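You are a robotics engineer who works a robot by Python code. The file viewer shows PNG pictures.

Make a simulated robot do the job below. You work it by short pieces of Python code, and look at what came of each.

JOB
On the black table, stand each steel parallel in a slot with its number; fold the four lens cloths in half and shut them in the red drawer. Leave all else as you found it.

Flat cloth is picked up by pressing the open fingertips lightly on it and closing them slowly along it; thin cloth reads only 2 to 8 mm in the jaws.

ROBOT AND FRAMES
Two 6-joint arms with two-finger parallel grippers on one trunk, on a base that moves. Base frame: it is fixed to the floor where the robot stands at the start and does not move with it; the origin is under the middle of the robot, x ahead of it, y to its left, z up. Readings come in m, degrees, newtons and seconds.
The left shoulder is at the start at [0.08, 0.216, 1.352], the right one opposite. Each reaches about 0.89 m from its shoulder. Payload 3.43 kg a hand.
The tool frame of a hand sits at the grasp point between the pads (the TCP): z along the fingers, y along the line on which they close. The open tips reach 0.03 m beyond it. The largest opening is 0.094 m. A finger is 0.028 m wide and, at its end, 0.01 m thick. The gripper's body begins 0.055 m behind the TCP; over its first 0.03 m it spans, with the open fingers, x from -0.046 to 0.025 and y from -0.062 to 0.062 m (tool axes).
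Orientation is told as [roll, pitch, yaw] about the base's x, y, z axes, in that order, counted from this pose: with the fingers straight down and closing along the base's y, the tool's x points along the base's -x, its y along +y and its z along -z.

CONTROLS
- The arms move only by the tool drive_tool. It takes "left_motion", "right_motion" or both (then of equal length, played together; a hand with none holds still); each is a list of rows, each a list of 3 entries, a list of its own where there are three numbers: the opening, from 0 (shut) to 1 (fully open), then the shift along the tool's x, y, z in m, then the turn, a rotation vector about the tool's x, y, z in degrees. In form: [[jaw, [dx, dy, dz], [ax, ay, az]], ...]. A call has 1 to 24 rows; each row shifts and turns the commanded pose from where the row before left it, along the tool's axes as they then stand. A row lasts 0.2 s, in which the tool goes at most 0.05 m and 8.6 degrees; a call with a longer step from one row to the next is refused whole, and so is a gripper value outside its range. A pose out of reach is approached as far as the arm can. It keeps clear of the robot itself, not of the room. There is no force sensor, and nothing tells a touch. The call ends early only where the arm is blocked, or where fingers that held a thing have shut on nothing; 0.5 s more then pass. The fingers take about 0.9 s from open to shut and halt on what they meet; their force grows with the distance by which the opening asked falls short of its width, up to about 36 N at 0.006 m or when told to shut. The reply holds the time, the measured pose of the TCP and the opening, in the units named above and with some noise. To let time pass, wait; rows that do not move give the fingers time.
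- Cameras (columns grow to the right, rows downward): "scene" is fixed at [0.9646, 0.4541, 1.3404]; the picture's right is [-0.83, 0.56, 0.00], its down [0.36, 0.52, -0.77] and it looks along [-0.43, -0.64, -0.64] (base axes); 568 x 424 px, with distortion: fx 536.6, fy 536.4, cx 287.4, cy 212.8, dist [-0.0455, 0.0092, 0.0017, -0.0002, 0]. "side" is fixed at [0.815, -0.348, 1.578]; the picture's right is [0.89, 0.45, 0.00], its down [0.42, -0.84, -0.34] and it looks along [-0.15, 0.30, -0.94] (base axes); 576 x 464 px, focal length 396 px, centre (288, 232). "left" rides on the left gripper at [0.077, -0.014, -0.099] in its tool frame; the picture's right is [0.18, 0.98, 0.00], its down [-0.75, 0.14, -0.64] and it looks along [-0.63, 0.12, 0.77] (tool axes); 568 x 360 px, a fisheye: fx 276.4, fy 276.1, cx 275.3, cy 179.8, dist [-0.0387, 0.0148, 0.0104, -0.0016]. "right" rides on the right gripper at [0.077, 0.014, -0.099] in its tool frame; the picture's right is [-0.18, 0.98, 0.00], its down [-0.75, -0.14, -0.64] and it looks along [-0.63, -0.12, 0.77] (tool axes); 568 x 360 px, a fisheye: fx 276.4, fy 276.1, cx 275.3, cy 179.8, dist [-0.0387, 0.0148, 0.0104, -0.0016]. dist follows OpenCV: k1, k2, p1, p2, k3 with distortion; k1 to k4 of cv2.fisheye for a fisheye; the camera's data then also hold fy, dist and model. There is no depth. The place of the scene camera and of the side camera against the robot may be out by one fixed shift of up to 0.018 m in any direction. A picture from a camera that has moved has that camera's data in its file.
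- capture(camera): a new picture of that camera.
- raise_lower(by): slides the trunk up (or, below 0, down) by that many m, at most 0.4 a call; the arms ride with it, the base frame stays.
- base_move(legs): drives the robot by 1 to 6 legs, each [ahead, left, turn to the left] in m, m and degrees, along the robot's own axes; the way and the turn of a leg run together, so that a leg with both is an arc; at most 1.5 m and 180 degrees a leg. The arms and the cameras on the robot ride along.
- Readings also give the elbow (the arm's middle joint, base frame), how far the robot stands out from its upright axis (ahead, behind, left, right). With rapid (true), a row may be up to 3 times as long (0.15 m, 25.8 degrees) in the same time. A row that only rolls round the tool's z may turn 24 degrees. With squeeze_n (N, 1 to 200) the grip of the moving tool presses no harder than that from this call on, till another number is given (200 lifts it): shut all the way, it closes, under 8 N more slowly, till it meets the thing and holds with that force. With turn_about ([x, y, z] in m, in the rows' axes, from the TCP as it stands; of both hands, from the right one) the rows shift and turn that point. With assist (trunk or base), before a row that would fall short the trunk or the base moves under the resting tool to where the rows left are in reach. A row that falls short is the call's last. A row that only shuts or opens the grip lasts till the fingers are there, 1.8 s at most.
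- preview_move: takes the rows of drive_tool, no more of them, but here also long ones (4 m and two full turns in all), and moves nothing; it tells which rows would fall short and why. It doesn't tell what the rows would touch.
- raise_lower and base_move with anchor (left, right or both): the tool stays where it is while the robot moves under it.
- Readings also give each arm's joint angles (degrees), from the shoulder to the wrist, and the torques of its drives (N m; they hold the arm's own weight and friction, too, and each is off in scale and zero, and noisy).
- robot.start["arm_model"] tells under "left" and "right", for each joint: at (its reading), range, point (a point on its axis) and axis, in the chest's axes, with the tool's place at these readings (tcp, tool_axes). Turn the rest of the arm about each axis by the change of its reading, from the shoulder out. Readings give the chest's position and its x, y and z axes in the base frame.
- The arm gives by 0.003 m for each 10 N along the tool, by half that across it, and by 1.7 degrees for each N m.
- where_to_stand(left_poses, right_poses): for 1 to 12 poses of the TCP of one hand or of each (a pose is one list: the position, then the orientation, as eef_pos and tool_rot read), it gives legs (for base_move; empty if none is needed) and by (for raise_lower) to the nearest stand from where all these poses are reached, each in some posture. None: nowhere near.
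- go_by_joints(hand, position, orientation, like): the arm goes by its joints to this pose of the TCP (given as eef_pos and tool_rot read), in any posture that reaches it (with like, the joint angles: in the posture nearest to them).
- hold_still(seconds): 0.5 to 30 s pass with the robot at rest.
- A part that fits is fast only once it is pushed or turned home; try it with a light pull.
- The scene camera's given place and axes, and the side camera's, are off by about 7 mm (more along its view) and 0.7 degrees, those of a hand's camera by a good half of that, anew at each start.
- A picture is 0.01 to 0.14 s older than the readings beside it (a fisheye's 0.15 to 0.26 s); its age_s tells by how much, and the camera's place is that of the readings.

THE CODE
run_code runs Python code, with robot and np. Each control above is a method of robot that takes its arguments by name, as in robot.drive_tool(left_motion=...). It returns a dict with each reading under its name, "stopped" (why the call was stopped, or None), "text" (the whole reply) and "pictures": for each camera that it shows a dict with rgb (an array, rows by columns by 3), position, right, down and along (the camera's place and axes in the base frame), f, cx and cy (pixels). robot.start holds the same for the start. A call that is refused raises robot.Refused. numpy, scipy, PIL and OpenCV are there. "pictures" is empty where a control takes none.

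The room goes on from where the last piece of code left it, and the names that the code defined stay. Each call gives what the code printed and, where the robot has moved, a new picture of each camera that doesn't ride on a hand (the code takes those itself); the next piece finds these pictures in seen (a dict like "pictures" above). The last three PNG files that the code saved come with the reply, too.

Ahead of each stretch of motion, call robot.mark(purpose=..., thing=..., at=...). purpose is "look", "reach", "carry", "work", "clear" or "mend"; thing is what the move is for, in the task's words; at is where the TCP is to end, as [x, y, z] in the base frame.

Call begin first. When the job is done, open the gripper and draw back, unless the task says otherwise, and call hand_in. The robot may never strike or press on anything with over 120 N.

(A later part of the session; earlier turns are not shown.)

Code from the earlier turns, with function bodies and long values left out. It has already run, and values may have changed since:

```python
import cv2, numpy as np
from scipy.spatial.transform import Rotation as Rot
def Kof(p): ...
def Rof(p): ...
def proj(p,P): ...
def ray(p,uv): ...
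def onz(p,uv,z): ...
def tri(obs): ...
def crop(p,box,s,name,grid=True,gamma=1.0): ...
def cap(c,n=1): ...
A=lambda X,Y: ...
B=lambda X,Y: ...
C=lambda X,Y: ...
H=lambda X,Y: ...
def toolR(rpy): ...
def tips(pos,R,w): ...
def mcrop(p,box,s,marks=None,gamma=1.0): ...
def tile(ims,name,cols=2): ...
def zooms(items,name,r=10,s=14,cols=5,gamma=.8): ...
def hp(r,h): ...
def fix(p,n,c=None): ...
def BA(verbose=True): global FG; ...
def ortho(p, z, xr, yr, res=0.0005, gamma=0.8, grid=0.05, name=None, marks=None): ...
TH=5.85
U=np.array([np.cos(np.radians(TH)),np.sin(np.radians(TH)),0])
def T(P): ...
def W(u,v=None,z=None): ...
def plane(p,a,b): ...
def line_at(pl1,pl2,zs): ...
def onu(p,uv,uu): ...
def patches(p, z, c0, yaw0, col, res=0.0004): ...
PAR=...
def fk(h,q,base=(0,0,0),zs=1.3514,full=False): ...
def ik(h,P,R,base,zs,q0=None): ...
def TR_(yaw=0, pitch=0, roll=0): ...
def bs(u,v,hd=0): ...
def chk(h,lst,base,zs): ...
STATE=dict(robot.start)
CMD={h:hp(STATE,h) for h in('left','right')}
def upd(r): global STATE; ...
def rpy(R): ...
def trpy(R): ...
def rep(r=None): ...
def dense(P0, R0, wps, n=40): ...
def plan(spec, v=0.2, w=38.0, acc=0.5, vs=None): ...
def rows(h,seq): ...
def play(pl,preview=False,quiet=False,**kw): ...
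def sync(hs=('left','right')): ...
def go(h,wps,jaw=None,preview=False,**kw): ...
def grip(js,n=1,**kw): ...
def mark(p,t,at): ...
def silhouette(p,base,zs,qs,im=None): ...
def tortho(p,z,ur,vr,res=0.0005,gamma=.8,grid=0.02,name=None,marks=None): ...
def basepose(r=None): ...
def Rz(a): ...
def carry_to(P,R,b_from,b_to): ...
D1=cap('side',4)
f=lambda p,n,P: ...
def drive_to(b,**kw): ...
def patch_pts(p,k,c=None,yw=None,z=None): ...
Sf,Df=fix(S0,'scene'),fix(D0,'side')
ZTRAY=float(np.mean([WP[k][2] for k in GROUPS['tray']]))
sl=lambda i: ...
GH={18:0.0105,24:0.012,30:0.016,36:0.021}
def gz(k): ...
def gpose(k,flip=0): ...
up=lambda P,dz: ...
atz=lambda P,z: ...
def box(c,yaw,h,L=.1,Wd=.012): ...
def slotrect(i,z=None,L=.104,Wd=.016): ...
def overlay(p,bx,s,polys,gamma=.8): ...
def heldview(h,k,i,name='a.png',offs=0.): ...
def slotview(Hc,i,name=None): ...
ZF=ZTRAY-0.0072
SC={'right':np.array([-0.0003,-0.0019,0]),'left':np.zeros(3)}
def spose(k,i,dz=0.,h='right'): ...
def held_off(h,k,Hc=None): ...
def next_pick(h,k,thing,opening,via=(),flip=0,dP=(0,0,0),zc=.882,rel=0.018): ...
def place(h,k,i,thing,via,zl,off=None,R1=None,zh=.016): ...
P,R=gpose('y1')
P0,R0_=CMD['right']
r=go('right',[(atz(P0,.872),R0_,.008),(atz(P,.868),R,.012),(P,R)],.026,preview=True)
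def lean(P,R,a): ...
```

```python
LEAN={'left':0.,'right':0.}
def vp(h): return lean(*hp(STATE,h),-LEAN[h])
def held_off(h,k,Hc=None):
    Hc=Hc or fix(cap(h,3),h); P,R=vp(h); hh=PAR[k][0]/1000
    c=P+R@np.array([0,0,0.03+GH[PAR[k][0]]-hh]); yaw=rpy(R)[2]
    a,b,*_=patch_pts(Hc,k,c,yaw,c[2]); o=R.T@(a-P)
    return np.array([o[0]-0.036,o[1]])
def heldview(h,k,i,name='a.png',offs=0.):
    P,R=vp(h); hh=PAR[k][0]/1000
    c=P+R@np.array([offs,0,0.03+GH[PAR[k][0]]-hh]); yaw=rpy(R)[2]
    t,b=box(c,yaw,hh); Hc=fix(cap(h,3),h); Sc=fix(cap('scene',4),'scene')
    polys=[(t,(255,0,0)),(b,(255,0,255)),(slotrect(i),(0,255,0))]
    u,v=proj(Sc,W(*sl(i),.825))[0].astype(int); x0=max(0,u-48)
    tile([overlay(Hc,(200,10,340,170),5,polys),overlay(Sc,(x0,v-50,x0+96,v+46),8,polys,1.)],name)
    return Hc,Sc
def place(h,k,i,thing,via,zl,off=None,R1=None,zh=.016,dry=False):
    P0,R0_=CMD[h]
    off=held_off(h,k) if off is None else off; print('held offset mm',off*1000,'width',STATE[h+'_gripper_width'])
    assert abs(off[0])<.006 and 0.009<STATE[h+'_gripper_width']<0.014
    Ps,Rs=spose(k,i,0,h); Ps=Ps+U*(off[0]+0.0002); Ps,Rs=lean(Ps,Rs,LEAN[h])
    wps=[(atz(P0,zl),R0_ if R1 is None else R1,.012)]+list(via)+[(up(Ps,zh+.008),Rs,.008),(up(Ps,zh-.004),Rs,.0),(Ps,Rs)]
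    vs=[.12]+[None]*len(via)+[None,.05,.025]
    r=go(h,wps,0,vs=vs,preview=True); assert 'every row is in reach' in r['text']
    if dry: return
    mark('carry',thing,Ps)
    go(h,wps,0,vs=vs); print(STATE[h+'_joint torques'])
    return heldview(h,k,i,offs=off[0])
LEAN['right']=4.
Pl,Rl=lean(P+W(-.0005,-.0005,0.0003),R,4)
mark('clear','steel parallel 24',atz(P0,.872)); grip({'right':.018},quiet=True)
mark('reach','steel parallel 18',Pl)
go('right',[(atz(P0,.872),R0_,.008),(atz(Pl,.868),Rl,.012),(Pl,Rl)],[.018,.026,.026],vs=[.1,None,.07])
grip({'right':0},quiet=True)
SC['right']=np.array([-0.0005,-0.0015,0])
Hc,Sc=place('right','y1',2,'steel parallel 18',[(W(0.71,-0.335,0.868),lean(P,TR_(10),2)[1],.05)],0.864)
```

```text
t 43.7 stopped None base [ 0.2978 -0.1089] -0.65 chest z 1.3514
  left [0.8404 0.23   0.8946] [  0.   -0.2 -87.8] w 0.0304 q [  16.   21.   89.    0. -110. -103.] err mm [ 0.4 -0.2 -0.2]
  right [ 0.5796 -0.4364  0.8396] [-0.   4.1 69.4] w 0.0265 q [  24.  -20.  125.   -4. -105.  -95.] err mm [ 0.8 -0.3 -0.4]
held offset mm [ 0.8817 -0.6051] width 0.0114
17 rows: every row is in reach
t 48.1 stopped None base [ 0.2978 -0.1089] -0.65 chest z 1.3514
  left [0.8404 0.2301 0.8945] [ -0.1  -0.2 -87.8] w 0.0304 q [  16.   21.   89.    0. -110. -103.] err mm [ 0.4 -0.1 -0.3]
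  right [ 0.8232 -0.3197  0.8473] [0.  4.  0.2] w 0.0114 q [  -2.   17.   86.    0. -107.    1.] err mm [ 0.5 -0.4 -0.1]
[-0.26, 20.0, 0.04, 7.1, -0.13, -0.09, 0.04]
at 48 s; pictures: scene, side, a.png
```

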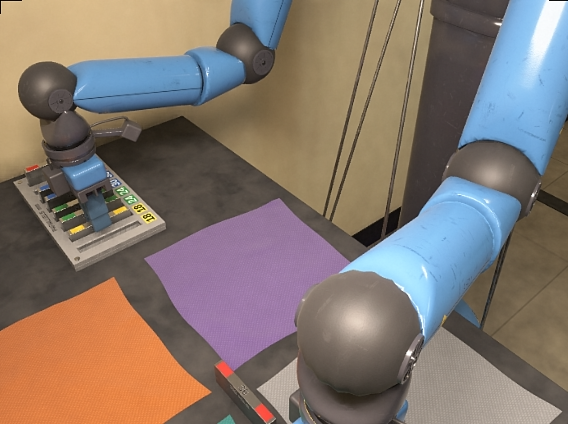

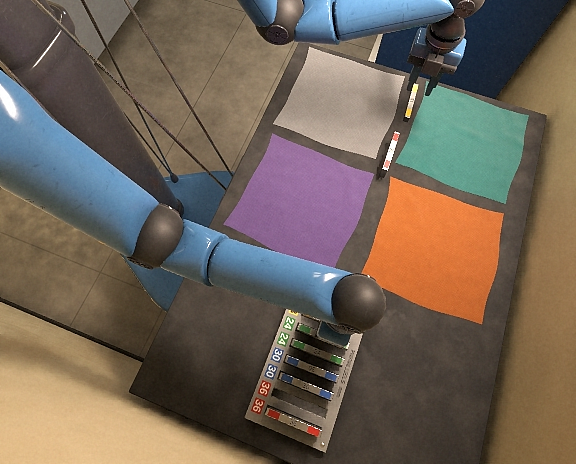

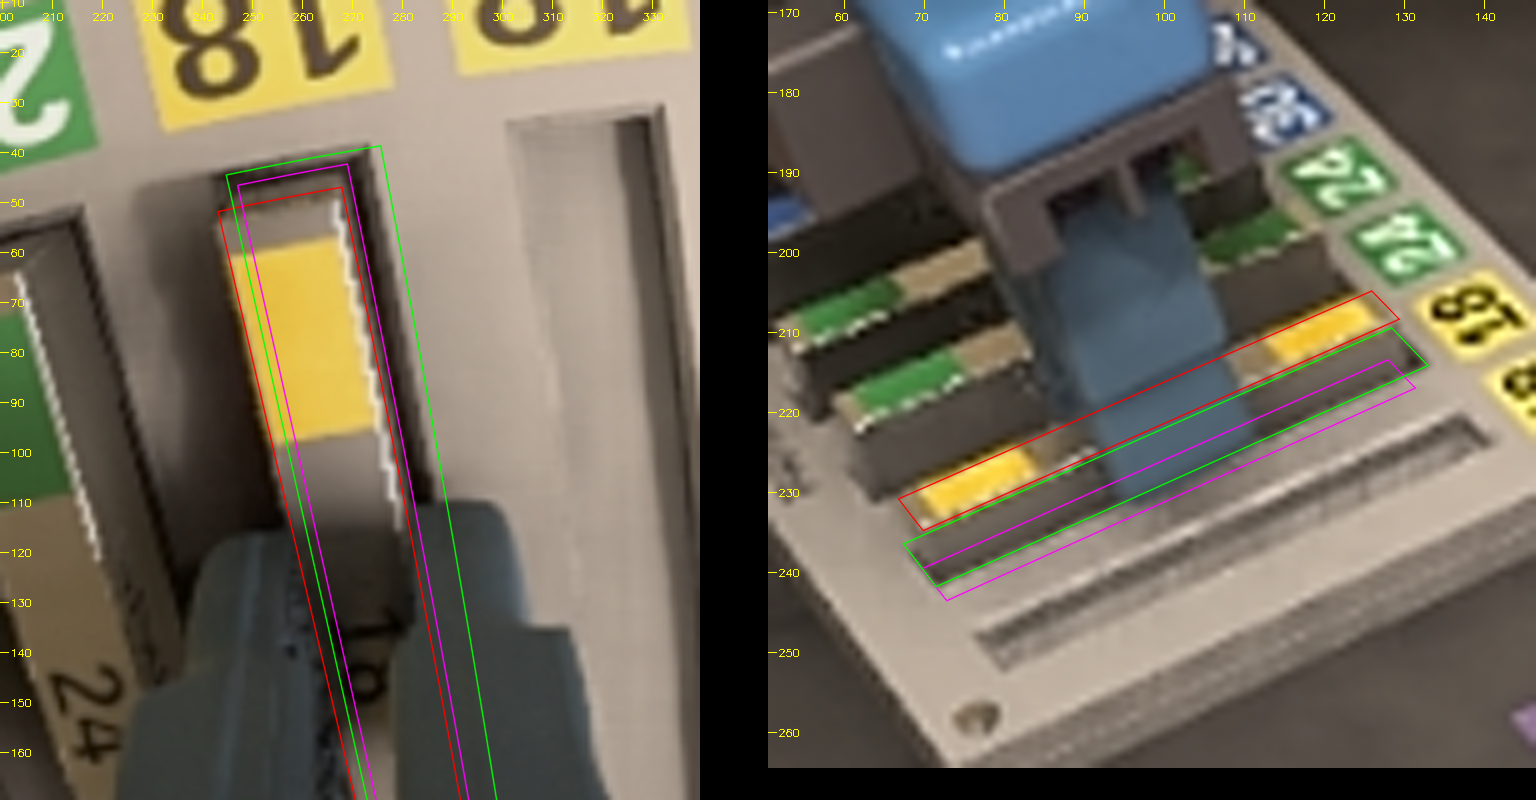

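```python
P0,R0_=CMD['right']; Pr,Rr=gpose('r2'); Pl,Rl=gpose('y2',-180); PL0,RL0=CMD['left']
pl=plan({'right':([(atz(P0,.876),R0_,.008),(atz(Pr,.882),Rr,.012),(Pr,Rr)],[.018,.026,.026]),
         'left':([(PL0,RL0,0),(atz(Pl,.866),Rl,.008),(Pl,Rl)],[.03,.024,.024])},vs=[.1,None,.07])
r=play(pl,preview=True); assert 'every row' in r['text']
mark('clear','steel parallel 18',atz(P0,.876)); grip({'right':.018},quiet=True); LEAN['right']=0.
mark('reach','steel parallels 36 and 18',Pr); play(pl)
Hr=fix(cap('right',3),'right'); Hl=fix(cap('left',3),'left')
tile([mcrop(Hr,(180,0,380,240),4,gamma=.8),mcrop(Hl,(180,0,380,240),4,gamma=.8)],'a.png')
print(held_off('right','r2',Hr)*1000,held_off('left','y2',Hl)*1000)
```

```text
17 rows: every row is in reach
t 52.8 stopped None base [ 0.2978 -0.1089] -0.65 chest z 1.3514
  left [0.8364 0.2344 0.8399] [ -0.1  -0.2 -87.3] w 0.0244 q [  16.   19.   82.    0. -101. -103.] err mm [ 0.5 -0.3  0.1]
  right [0.8285 0.0751 0.8498] [-0.1  0.  90.8] w 0.0264 q [-42.  48.  33.  -0. -82. -49.] err mm [ 0.7 -0.1 -0.5]
[ 1.1734 -1.4257] [-1.4444  0.602 ]
at 53 s; pictures: scene, side, a.png
```

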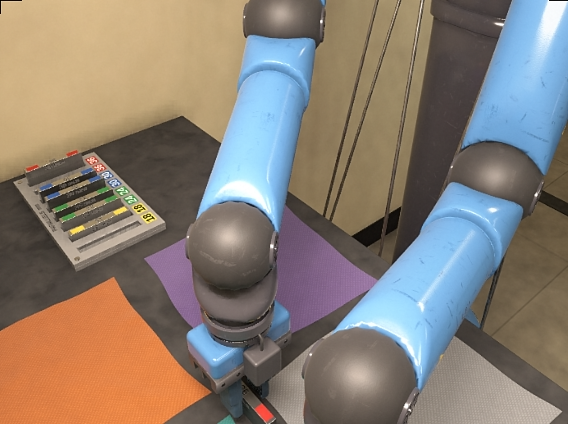

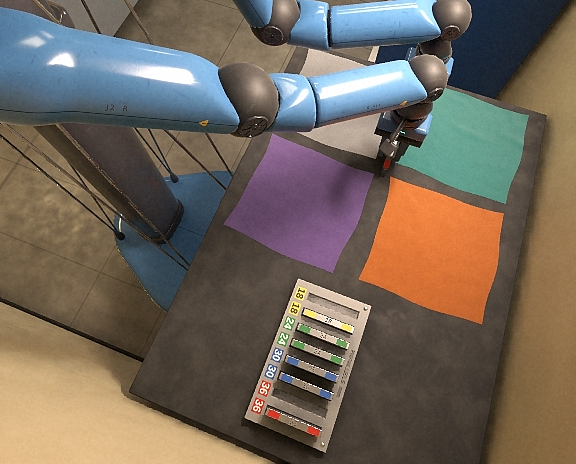

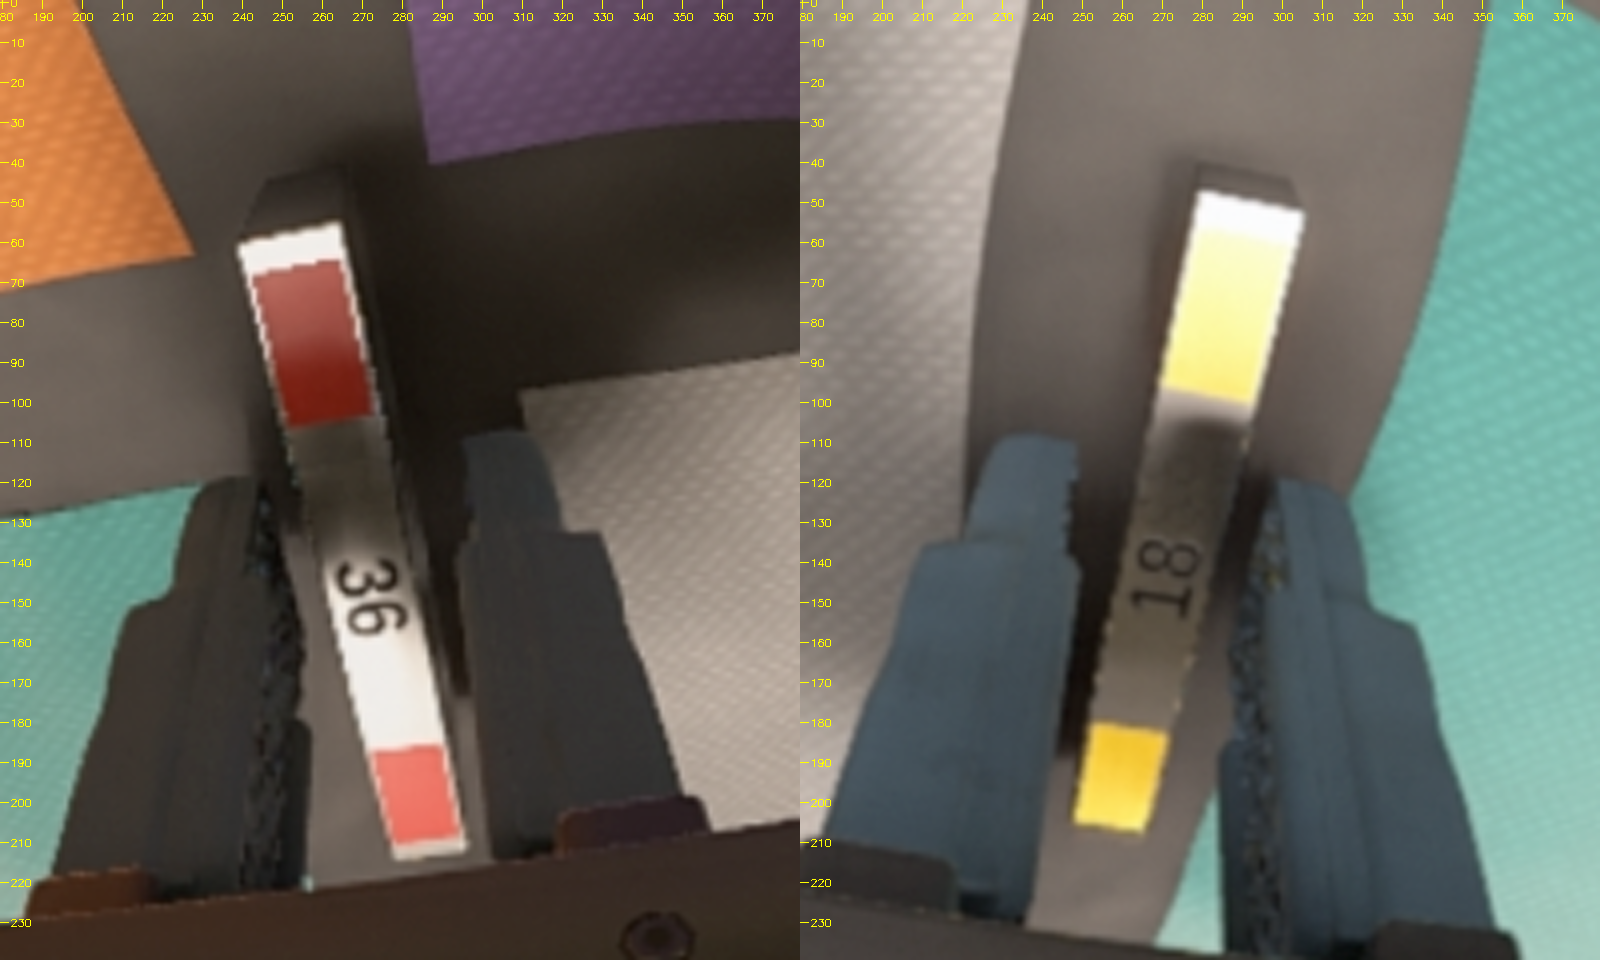

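```python
grip({'right':0,'left':0},quiet=True)
Hr=fix(cap('right',3),'right'); Hl=fix(cap('left',3),'left')
def end_off(h,k,Hc):
    P,R=vp(h); hh=PAR[k][0]/1000; c=P+R@np.array([0,0,0.03+GH[PAR[k][0]]-hh])
    xs=np.arange(0.042,0.058,0.0001); prof=0
    for y in(-.003,0,.003):
        uv=proj(Hc,c+np.outer(xs,R[:,0])+y*R[:,1]).astype(np.float32); prof=prof+cv2.remap(Hc['rgb'].astype(np.float32).mean(2),uv[None,:,0],uv[None,:,1],cv2.INTER_CUBIC)[0]
    return xs[np.argmin(np.gradient(prof))]-0.05
oR_,oL_=end_off('right','r2',Hr),end_off('left','y2',Hl); print(oR_,oL_,held_off('right','r2',Hr),held_off('left','y2',Hl),STATE['right_gripper_width'],STATE['left_gripper_width'])
assert abs(oR_)<.004 and abs(oL_)<.004
SC['right']=np.array([-0.0006,-0.0020,0]); SC['left']=np.array([-.0005,-.0005,0])
Pr7,Rr7=spose('r2',7); Pr7=Pr7+U*oR_; Pl1,Rl1=spose('y2',1,0,'left'); Pl1=Pl1+U*oL_
PR0,RR0=CMD['right']; PL0,RL0=CMD['left']
pl=plan({'right':([(atz(PR0,.885),RR0,.012),(W(.825,-.27,.898),TR_(10),.06),(atz(Pr7,.898),Rr7,.008),(up(Pr7,.013),Rr7)],0),
         'left':([(atz(PL0,.872),RL0,.012),(W(.83,-.08,.878),TR_(-20),.06),(atz(Pl1,.874),Rl1,.008),(up(Pl1,.013),Rl1)],0)},vs=[.12,None,None,.06])
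r=play(pl,preview=True); assert 'every row' in r['text']
mark('carry','steel parallels 36 and 18',Pr7); play(pl)
Hr,_=heldview('right','r2',7,'a.png',oR_); Hl,_=heldview('left','y2',1,'b.png',oL_)
u,v=sl(1); tortho(Hl,ZTRAY,(0.735,0.885),(v-0.07,v+0.04),0.000125,grid=0.01,name='c.png',marks=[T(slotrect(j)) for j in range(1,9)]);
```

```text
0.0012000000000002634 0.0003000000000002376 [ 0.0015 -0.0005] [-0.0012 -0.0005] 0.0116 0.0114
21 rows: every row is in reach
t 59.3 stopped None base [ 0.2978 -0.1089] -0.65 chest z 1.3514
  left [ 0.82   -0.2875  0.8607] [ 0.  0. -0.] w 0.0114 q [-41.  42.  48.   0. -89.  42.] err mm [ 0.2 -0.1  0.2]
  right [ 0.8213 -0.4744  0.8702] [-0.1 -0.1 -0.1] w 0.0116 q [  18.   19.   88.    0. -107.  -18.] err mm [ 0.7 -0.3 -0.8]
at 59 s; pictures: scene, side, a.png, b.png, c.png
```

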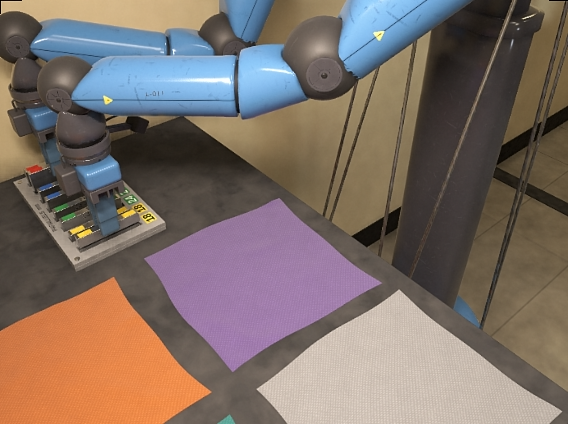

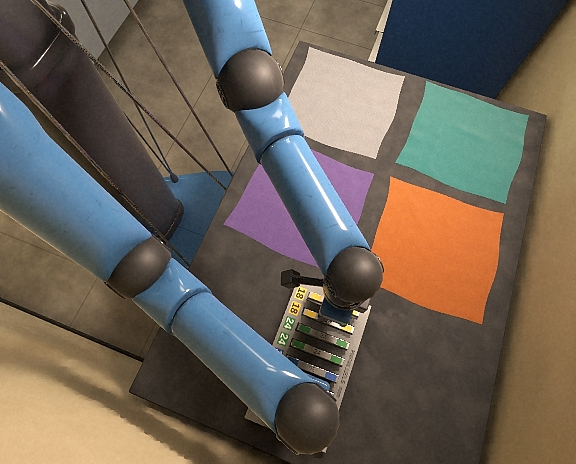

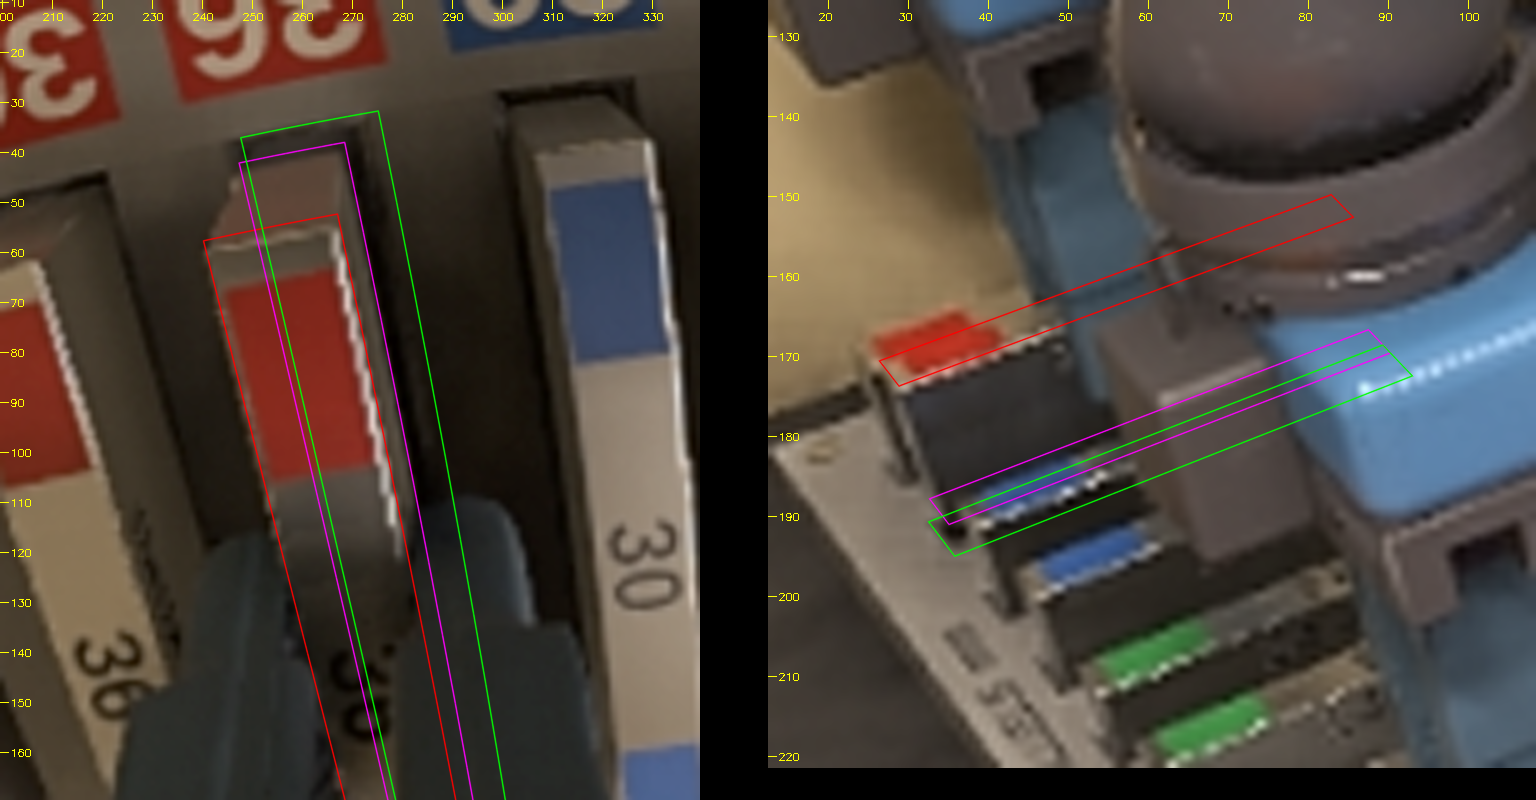

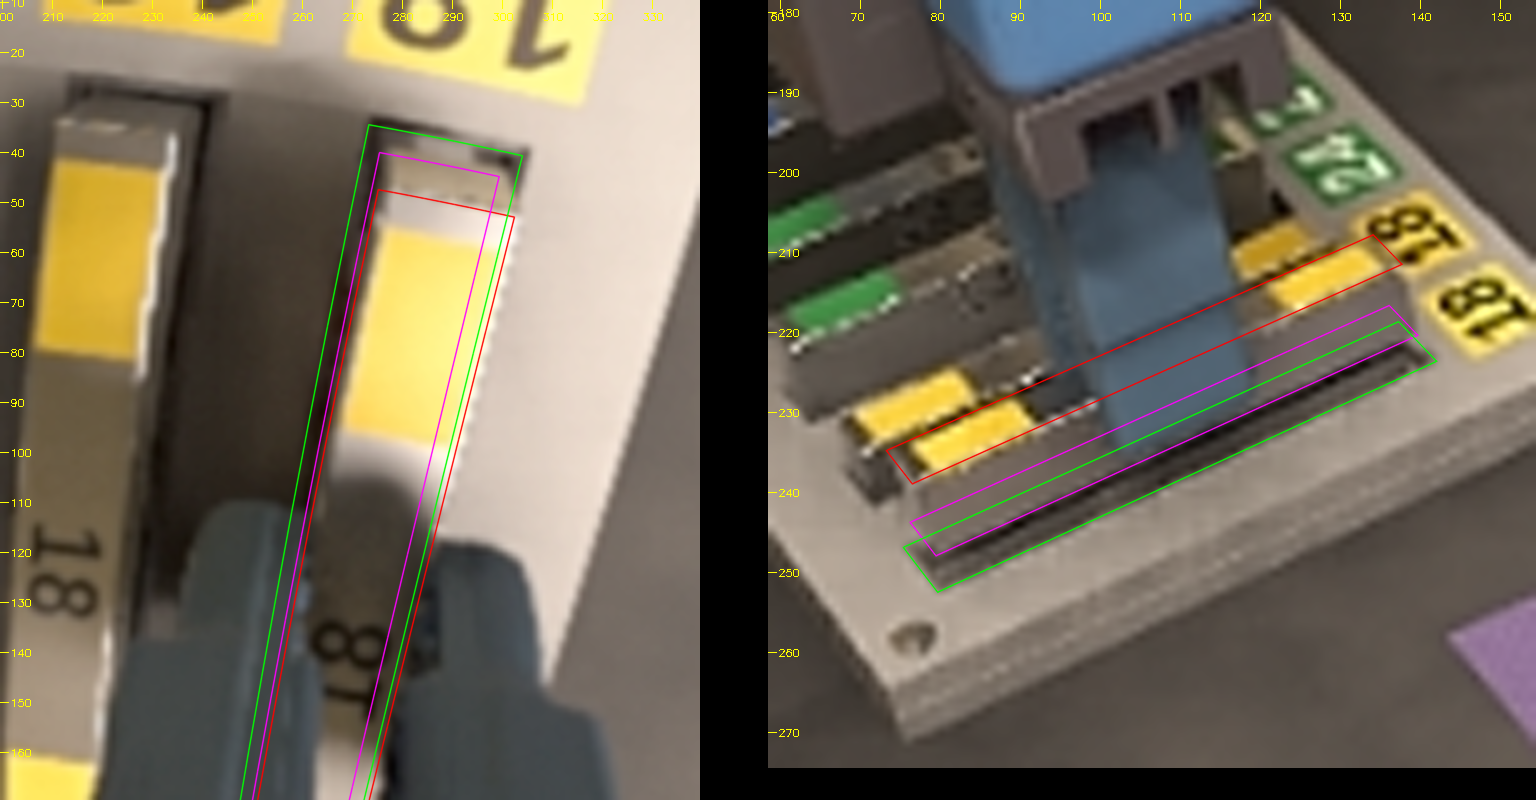

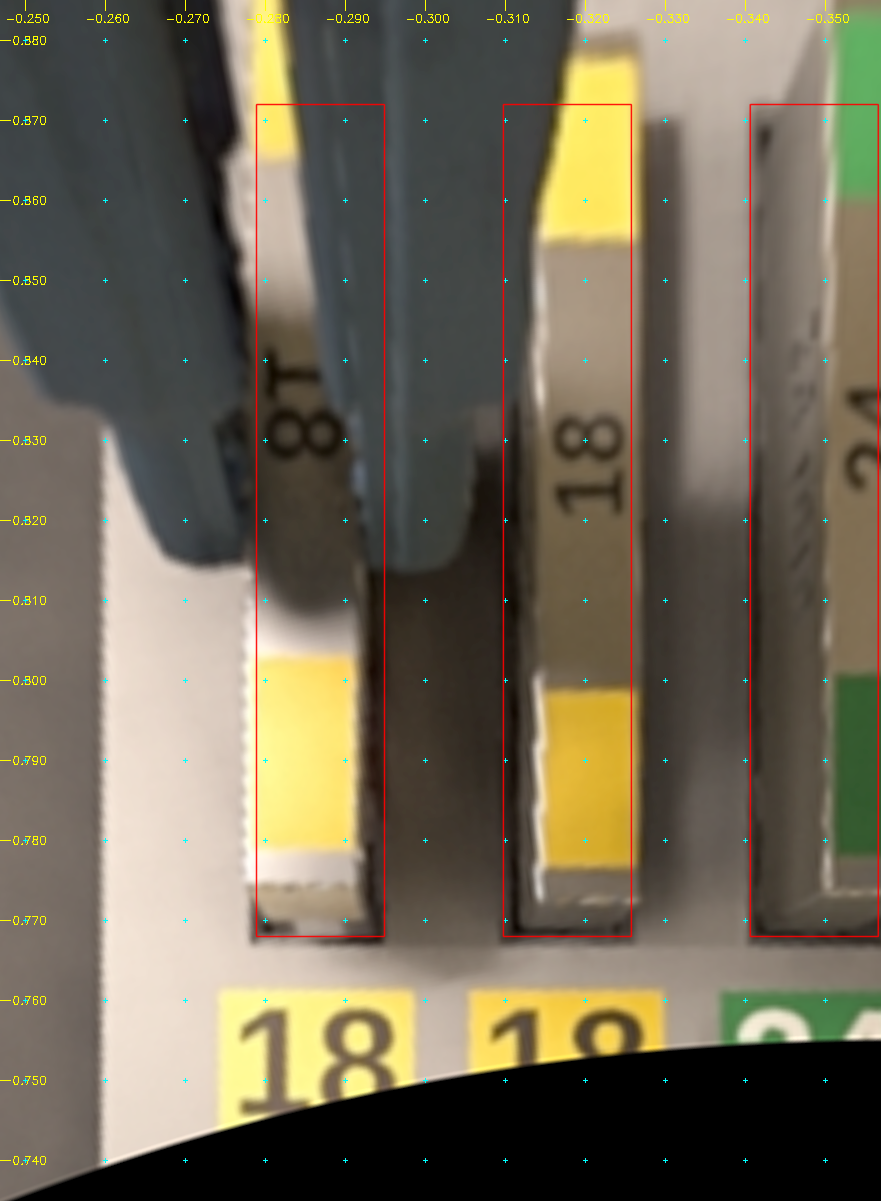

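```python
Pr7=Pr7+W(-.0007,0,0); Pl1=Pl1+W(-.0002,.0008,-.0003)
play(plan({'right':([(up(Pr7,.009),Rr7,.002),(Pr7,Rr7)],0),'left':([(up(Pl1,.009),Rl1,.002),(Pl1,Rl1)],0)},v=.03))
Hr,_=heldview('right','r2',7,'a.png',oR_-.001); Hl,_=heldview('left','y2',1,'b.png',oL_)
def mask_col(im,name):
    hsv=cv2.cvtColor(im,cv2.COLOR_RGB2HSV); h_,s_,v_=[hsv[...,i].astype(int) for i in range(3)]
    if name=='purple': return (h_>125)&(h_<165)&(s_>50)
    if name=='orange': return (h_>5)&(h_<18)&(s_>140)&(v_>120)
    if name=='teal': return (h_>70)&(h_<95)&(s_>50)
    if name=='white': return (s_<55)&(v_>160)
def cloth_outline(p,name,z=0.8005,ur=(0.5,1.16),vr=(-0.26,0.34)):
    im=tortho(p,z,ur,vr,0.001,gamma=1,grid=None); m=mask_col(im,name).astype(np.uint8)
    m=cv2.morphologyEx(m,cv2.MORPH_OPEN,np.ones((3,3))); cs,_=cv2.findContours(m,cv2.RETR_EXTERNAL,cv2.CHAIN_APPROX_NONE); c=max(cs,key=cv2.contourArea)[:,0].astype(float)
    return np.c_[ur[1]-c[:,1]*.001,vr[1]-c[:,0]*.001],cv2.contourArea(c.astype(np.float32))*1e-6
D1f=fix(D1,'side'); CL={}
for n in('purple','white','orange','teal'):
    c,a=cloth_outline(D1f,n); k={'FR':(-1,-1),'FL':(-1,1),'BL':(1,1),'BR':(1,-1)}
    CL[n]={q:c[np.argmax(c@np.array(d))] for q,d in k.items()}; CL[n]['c']=c
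    print(n,round(a,4),{q:np.round(CL[n][q],3) for q in k})
tortho(D1f,0.8005,(0.5,1.18),(-0.3,0.36),0.0006,grid=.05,name='c.png');
```

```text
t 60.3 stopped None base [ 0.2978 -0.1089] -0.65 chest z 1.3515
  left [ 0.8195 -0.2865  0.8477] [-0.1  0.  -0. ] w 0.0114 q [-41.  42.  45.   0. -87.  42.] err mm [-0.1  0.1  0.5]
  right [ 0.8206 -0.4747  0.8582] [ 0.   0.  -0.1] w 0.0116 q [  18.   18.   86.    0. -105.  -18.] err mm [ 0.7 -0.7  0.2]
purple 0.0616 {'FR': array([ 0.552, -0.206]), 'FL': array([0.563, 0.041]), 'BL': array([0.809, 0.024]), 'BR': array([ 0.796, -0.222])}
white 0.0614 {'FR': array([0.552, 0.067]), 'FL': array([0.552, 0.315]), 'BL': array([0.803, 0.313]), 'BR': array([0.802, 0.064])}
orange 0.0615 {'FR': array([ 0.853, -0.213]), 'FL': array([0.85 , 0.031]), 'BL': array([1.099, 0.032]), 'BR': array([ 1.099, -0.214])}
teal 0.061 {'FR': array([0.851, 0.071]), 'FL': array([0.859, 0.316]), 'BL': array([1.105, 0.307]), 'BR': array([1.095, 0.06 ])}
at 60 s; pictures: scene, side, a.png, b.png, c.png
```

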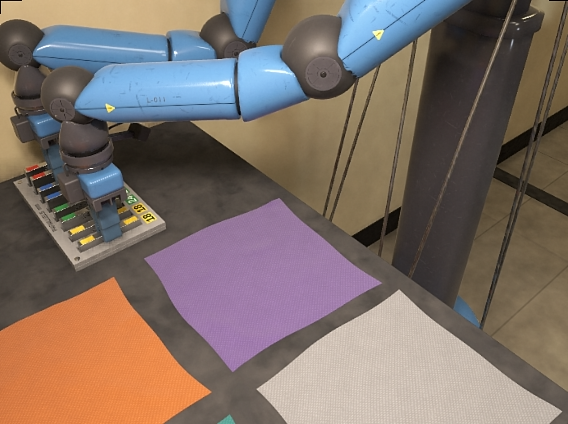

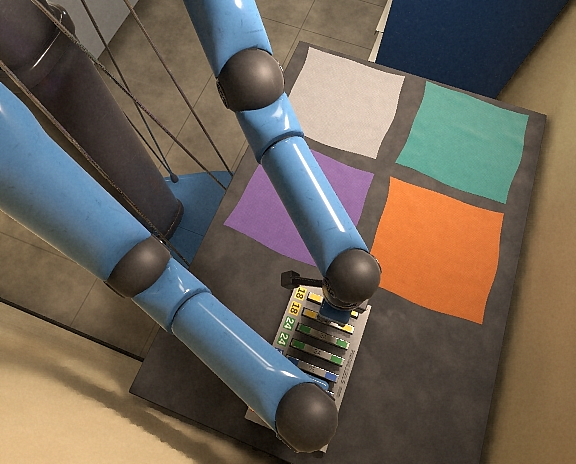

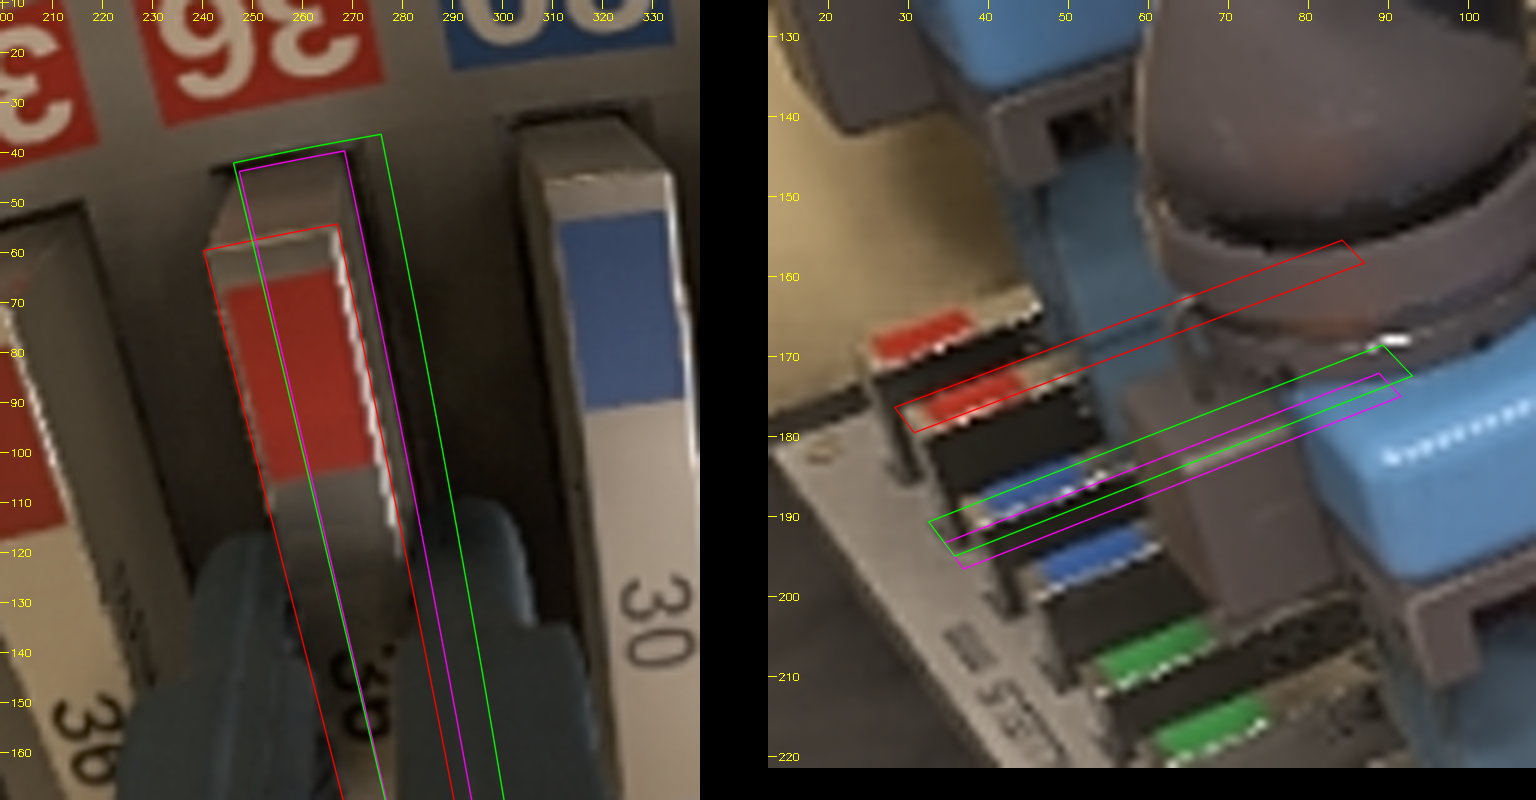

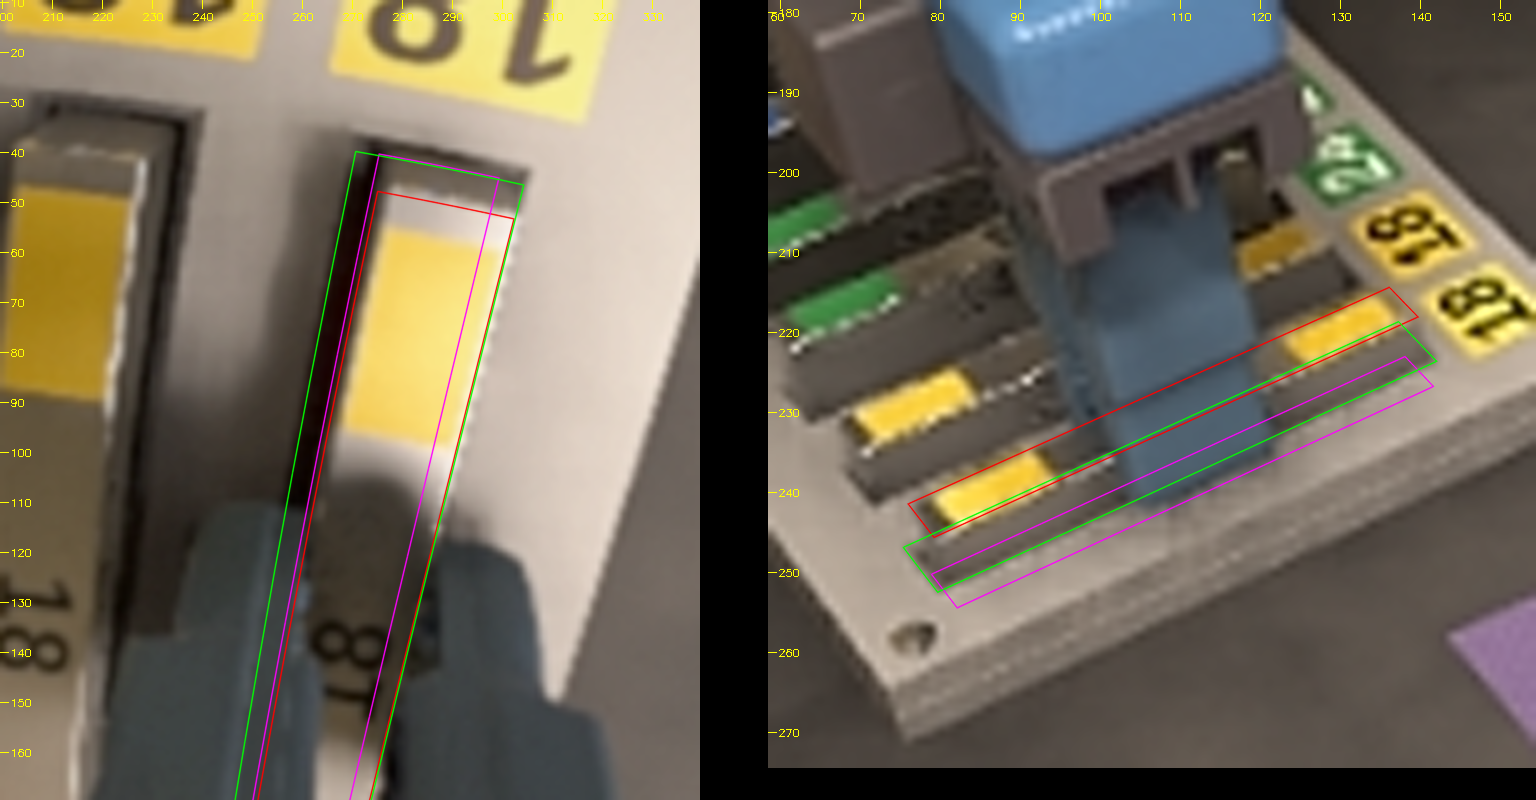

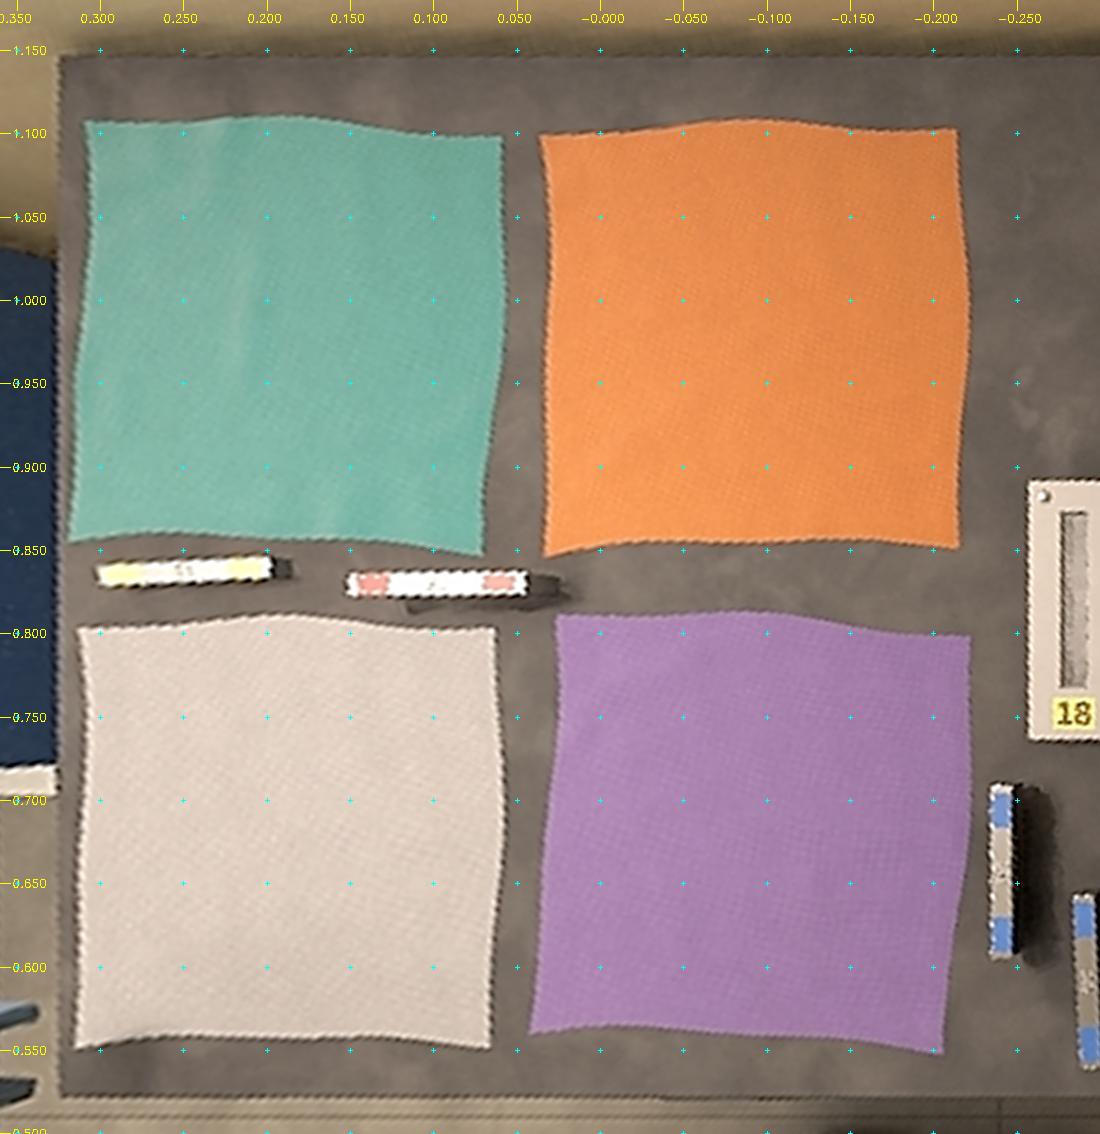

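```python
Sn=cap('scene',4); Snf=fix(Sn,'scene')
print('dark bar',T(onz(Snf,[(497,178),(567,212)],0)))
print('grey thing',T(onz(Df,[(78,86),(138,0),(86,95)],0)))
tortho(Df,0,(-0.9,0.6),(-0.7,0.9),0.002,grid=.1,name='a.png',gamma=.6)
tortho(Snf,0,(-1.4,0.3),(-0.7,0.5),0.002,grid=.1,name='b.png',gamma=.6)
def at_tip(u,v,z,R): return np.array([u,v,z])-T(R[:,2])*0.03
zs=1.3514
Rh=TR_(-90,45)
for ub in(-0.08,-0.05):
    print(ub); chk('left',[('pre',at_tip(.45,-.05,.76,Rh),Rh),('grasp',at_tip(.503,-.05,.697,Rh),Rh),('open',at_tip(.228,-.05,.697,Rh),Rh)],bs(ub,-.11),zs)
for h,yw,dv in(('left',-90,.1),('right',90,-.1)):
    lst=[('pinch',(.68,-.09,.80),0),('lift',(.66,-.09,.915),12),('edge',(.485,-.19,.905),20),('touch',(.485,-.19,.77),10),('down',(.35,-.19,.675),0),('down15',(.35,-.19,.675),15),('drag',(.87,-.09,.80),40),('drag',(.57,-.09,.80),20)]
    chk(h,[(n,at_tip(p[0],p[1]+dv,p[2],TR_(yw,pt)),TR_(yw,pt)) for n,p,pt in lst],bs(0.06,-.12),zs)
```

```text
dark bar [[-0.9371 -0.5141  0.    ]
 [-0.9522 -0.1922  0.    ]]
grey thing [[-0.6504  0.4379  0.    ]
 [-0.6511  1.049   0.    ]
 [-0.586   0.4055  0.    ]]
-0.08
  l pre      err 0.0000 [-29.  -4.  90. -27. -48. -50.] elbow [0.01 0.1  0.99]
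  l grasp    err 0.0000 [-25.   7.  65. -32. -34. -45.] elbow [0.07 0.07 1.  ]
  l open     err 0.0000 [-68. -25.  95. -49. -61.  -0.] elbow [-0.04  0.22  1.01]
-0.05
  l pre      err 0.0000 [-31.  -8.  94. -29. -49. -46.] elbow [0.02 0.11 0.99]
  l grasp    err 0.0000 [-27.   2.  71. -33. -36. -43.] elbow [0.08 0.08 0.99]
  l open     err 0.0000 [-78. -26.  95. -49. -68.   7.] elbow [0.   0.23 1.01]
  l pinch    err 0.0000 [ -9.  33.  58.   0. -91. -81.] elbow [0.37 0.06 1.07]
  l lift     err 0.0000 [ -10.   24.   93.   -2. -105.  -81.] elbow [0.32 0.06 1.03]
  l edge     err 0.0000 [ -35.   -0.  122.  -12. -105.  -60.] elbow [0.17 0.08 0.99]
  l touch    err 0.0000 [-31.   0.  99.  -5. -90. -59.] elbow [0.17 0.08 0.99]
  l down     err 0.0000 [-41. -10.  93.   0. -82. -49.] elbow [0.12 0.12 0.99]
  l down15   err 0.0000 [-51. -17.  97. -12. -71. -36.] elbow [0.1  0.15 0.99]
  l drag     err 0.0090 [ -8.  52.  12. -13. -24. -72.] elbow [0.44 0.05 1.16]
  l drag     err 0.0000 [-14.   1. 101.  -5. -83. -76.] elbow [0.18 0.09 0.99]
  r pinch    err 0.0000 [-15.  36.  52.  -0. -88. -75.] elbow [ 0.37 -0.27  1.08]
  r lift     err 0.0000 [ -17.   26.   90.   -4. -104.  -74.] elbow [ 0.32 -0.28  1.04]
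  r edge     err 0.0000 [ -10.   -9.  131.   -3. -102.  -82.] elbow [ 0.12 -0.34  0.99]
  r touch    err 0.0000 [ -9.  -8. 107.  -1. -89. -82.] elbow [ 0.13 -0.34  0.99]
  r down     err 0.0000 [-12. -20. 101.  -0. -80. -78.] elbow [ 0.05 -0.36  1.  ]
  r down15   err 0.0000 [-17. -29. 105.  -5. -61. -71.] elbow [ 0.   -0.38  1.02]
  r drag     err 0.0183 [-14.  52.  12. -20. -25. -62.] elbow [ 0.44 -0.26  1.16]
  r drag     err 0.0000 [-23.   4.  98.  -8. -83. -68.] elbow [ 0.2  -0.31  0.99]
at 60 s; pictures: a.png, b.png
```

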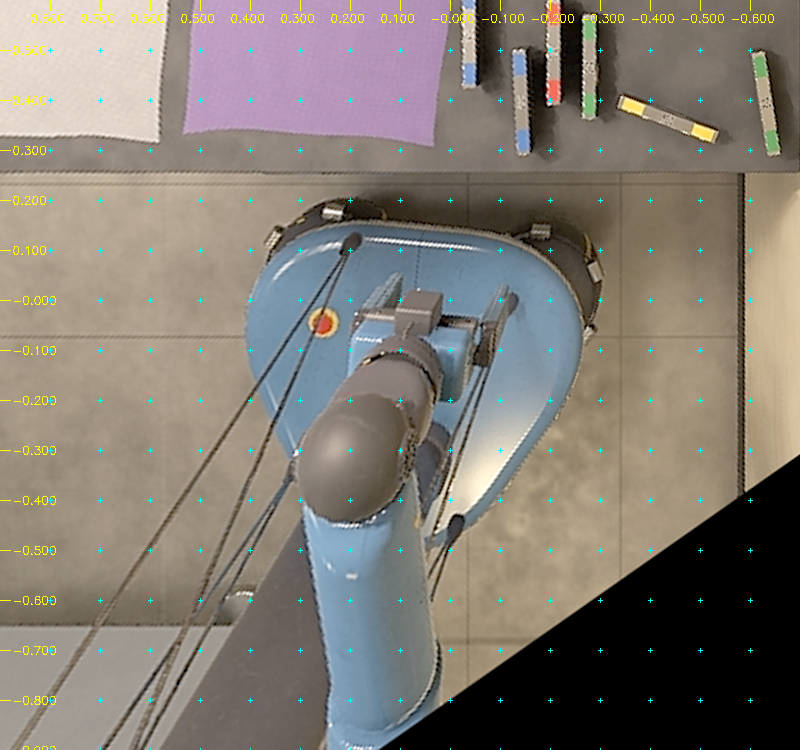

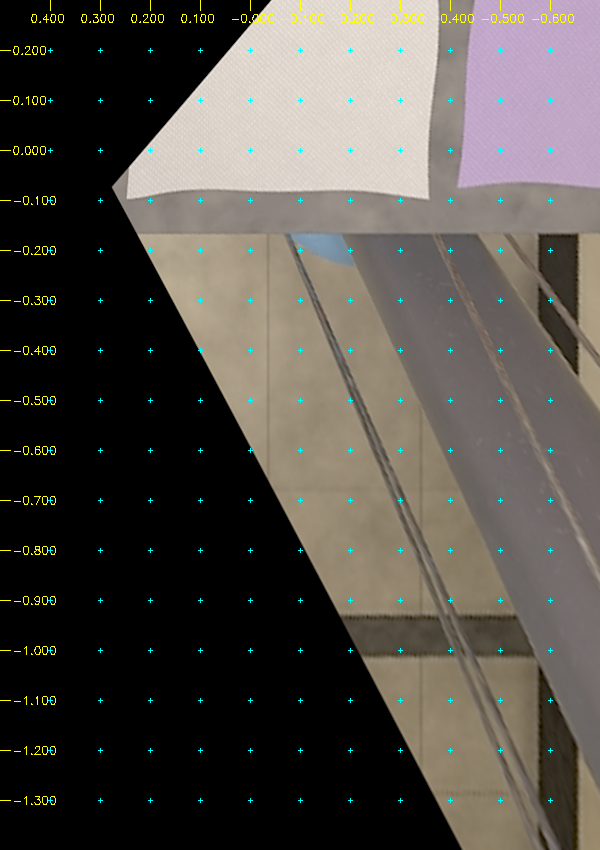

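```python
B2=bs(-0.09,-0.11); bn=basepose()
Rh=TR_(-90,35)
Ppre=W(at_tip(0.43,-0.05,0.86,Rh))
Pl,Rl=carry_to(Ppre,Rh,B2,bn)
PR0,RR0=CMD['right']; PL0,RL0=CMD['left']
pl=plan({'left':([(atz(PL0,.885),RL0,.012),(Pl,Rl)],[.018,.032]),'right':([(atz(PR0,.89),RR0,.0),(atz(PR0,.89),RR0)],.018)},vs=[.1,None])
r=play(pl,preview=True); assert 'every row' in r['text']
mark('clear','steel parallels 36 and 18',atz(PL0,.885)); grip({'right':.018,'left':.018},quiet=True)
mark('reach','red drawer',W(0.485,-0.05,0.72)); play(pl)
drive_to(B2)
Hl=fix(cap('left',3),'left'); Dn=fix(cap('side',5),'side'); Sn=fix(cap('scene',5),'scene')
tile([mcrop(Hl,(0,0,568,360),2,gamma=.7)],'a.png',1)
tile([mcrop(Sn,(5,140,175,280),5),mcrop(Dn,(235,270,385,460),4)],'b.png')
for k,i in(('y2',1),('y1',2),('g1',3),('g2',4),('b2',5),('b1',6),('r2',7),('r1',8)):
    z=ZF+PAR[k][0]/1000; c0=W(*sl(i),z)
    a=patch_pts(Dn,k,c0,TH,z); b=patch_pts(Sn,k,c0,TH,z)
    X,e=tri([(Dn,proj(Dn,a[2])[0]),(Sn,proj(Sn,b[2])[0])]); print(k,i,np.round(T(X-c0)*1000,1),round(a[3]-TH,1),round(a[4],4))
```

```text
16 rows: every row is in reach
t 64.7 stopped None base [ 0.2978 -0.1089] -0.65 chest z 1.3514
  left [ 0.8035 -0.056   0.8849] [ 34.9   0.  -90.4] w 0.0324 q [-27.  -1. 109. -16. -77. -64.] err mm [-0.2 -0.1  0.3]
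  right [ 0.8204 -0.4744  0.8898] [ 0.   0.  -0.1] w 0.0176 q [  18.   19.   91.    0. -110.  -18.] err mm [ 0.5 -0.3 -0.2]
t 67.7 stopped None base [-0.0995 -0.1129] 0.75 chest z 1.3514
  left [ 0.4032 -0.0461  0.8856] [ 35.    0.  -89.2] w 0.0324 q [-27.  -1. 109. -16. -77. -64.] err mm [0. 0. 0.]
  right [ 0.4281 -0.4645  0.8905] [ 0.  -0.1  1. ] w 0.0176 q [  18.   19.   91.    0. -110.  -18.] err mm [0. 0. 0.]
chest [-0.0996 -0.1117  0.    ] 0.6553270424152764
y2 1 [-1.   0.8  0.2] -0.0 0.072
y1 2 [ 0.5 -1.   0.1] 0.1 0.0714
g1 3 [ 0.4 -1.3  0.2] 0.1 0.0718
g2 4 [ 0.2 -0.9  0.2] 0.1 0.0717
b2 5 [-0.3 -1.   0.4] 0.2 0.0717
b1 6 [ 0.4 -1.   0.3] 0.0 0.0721
r2 7 [-0.2 -1.3  0.1] -0.2 0.072
r1 8 [ 0.1 -1.   0.2] 0.1 0.0718
at 68 s; pictures: scene, side, a.png, b.png
```

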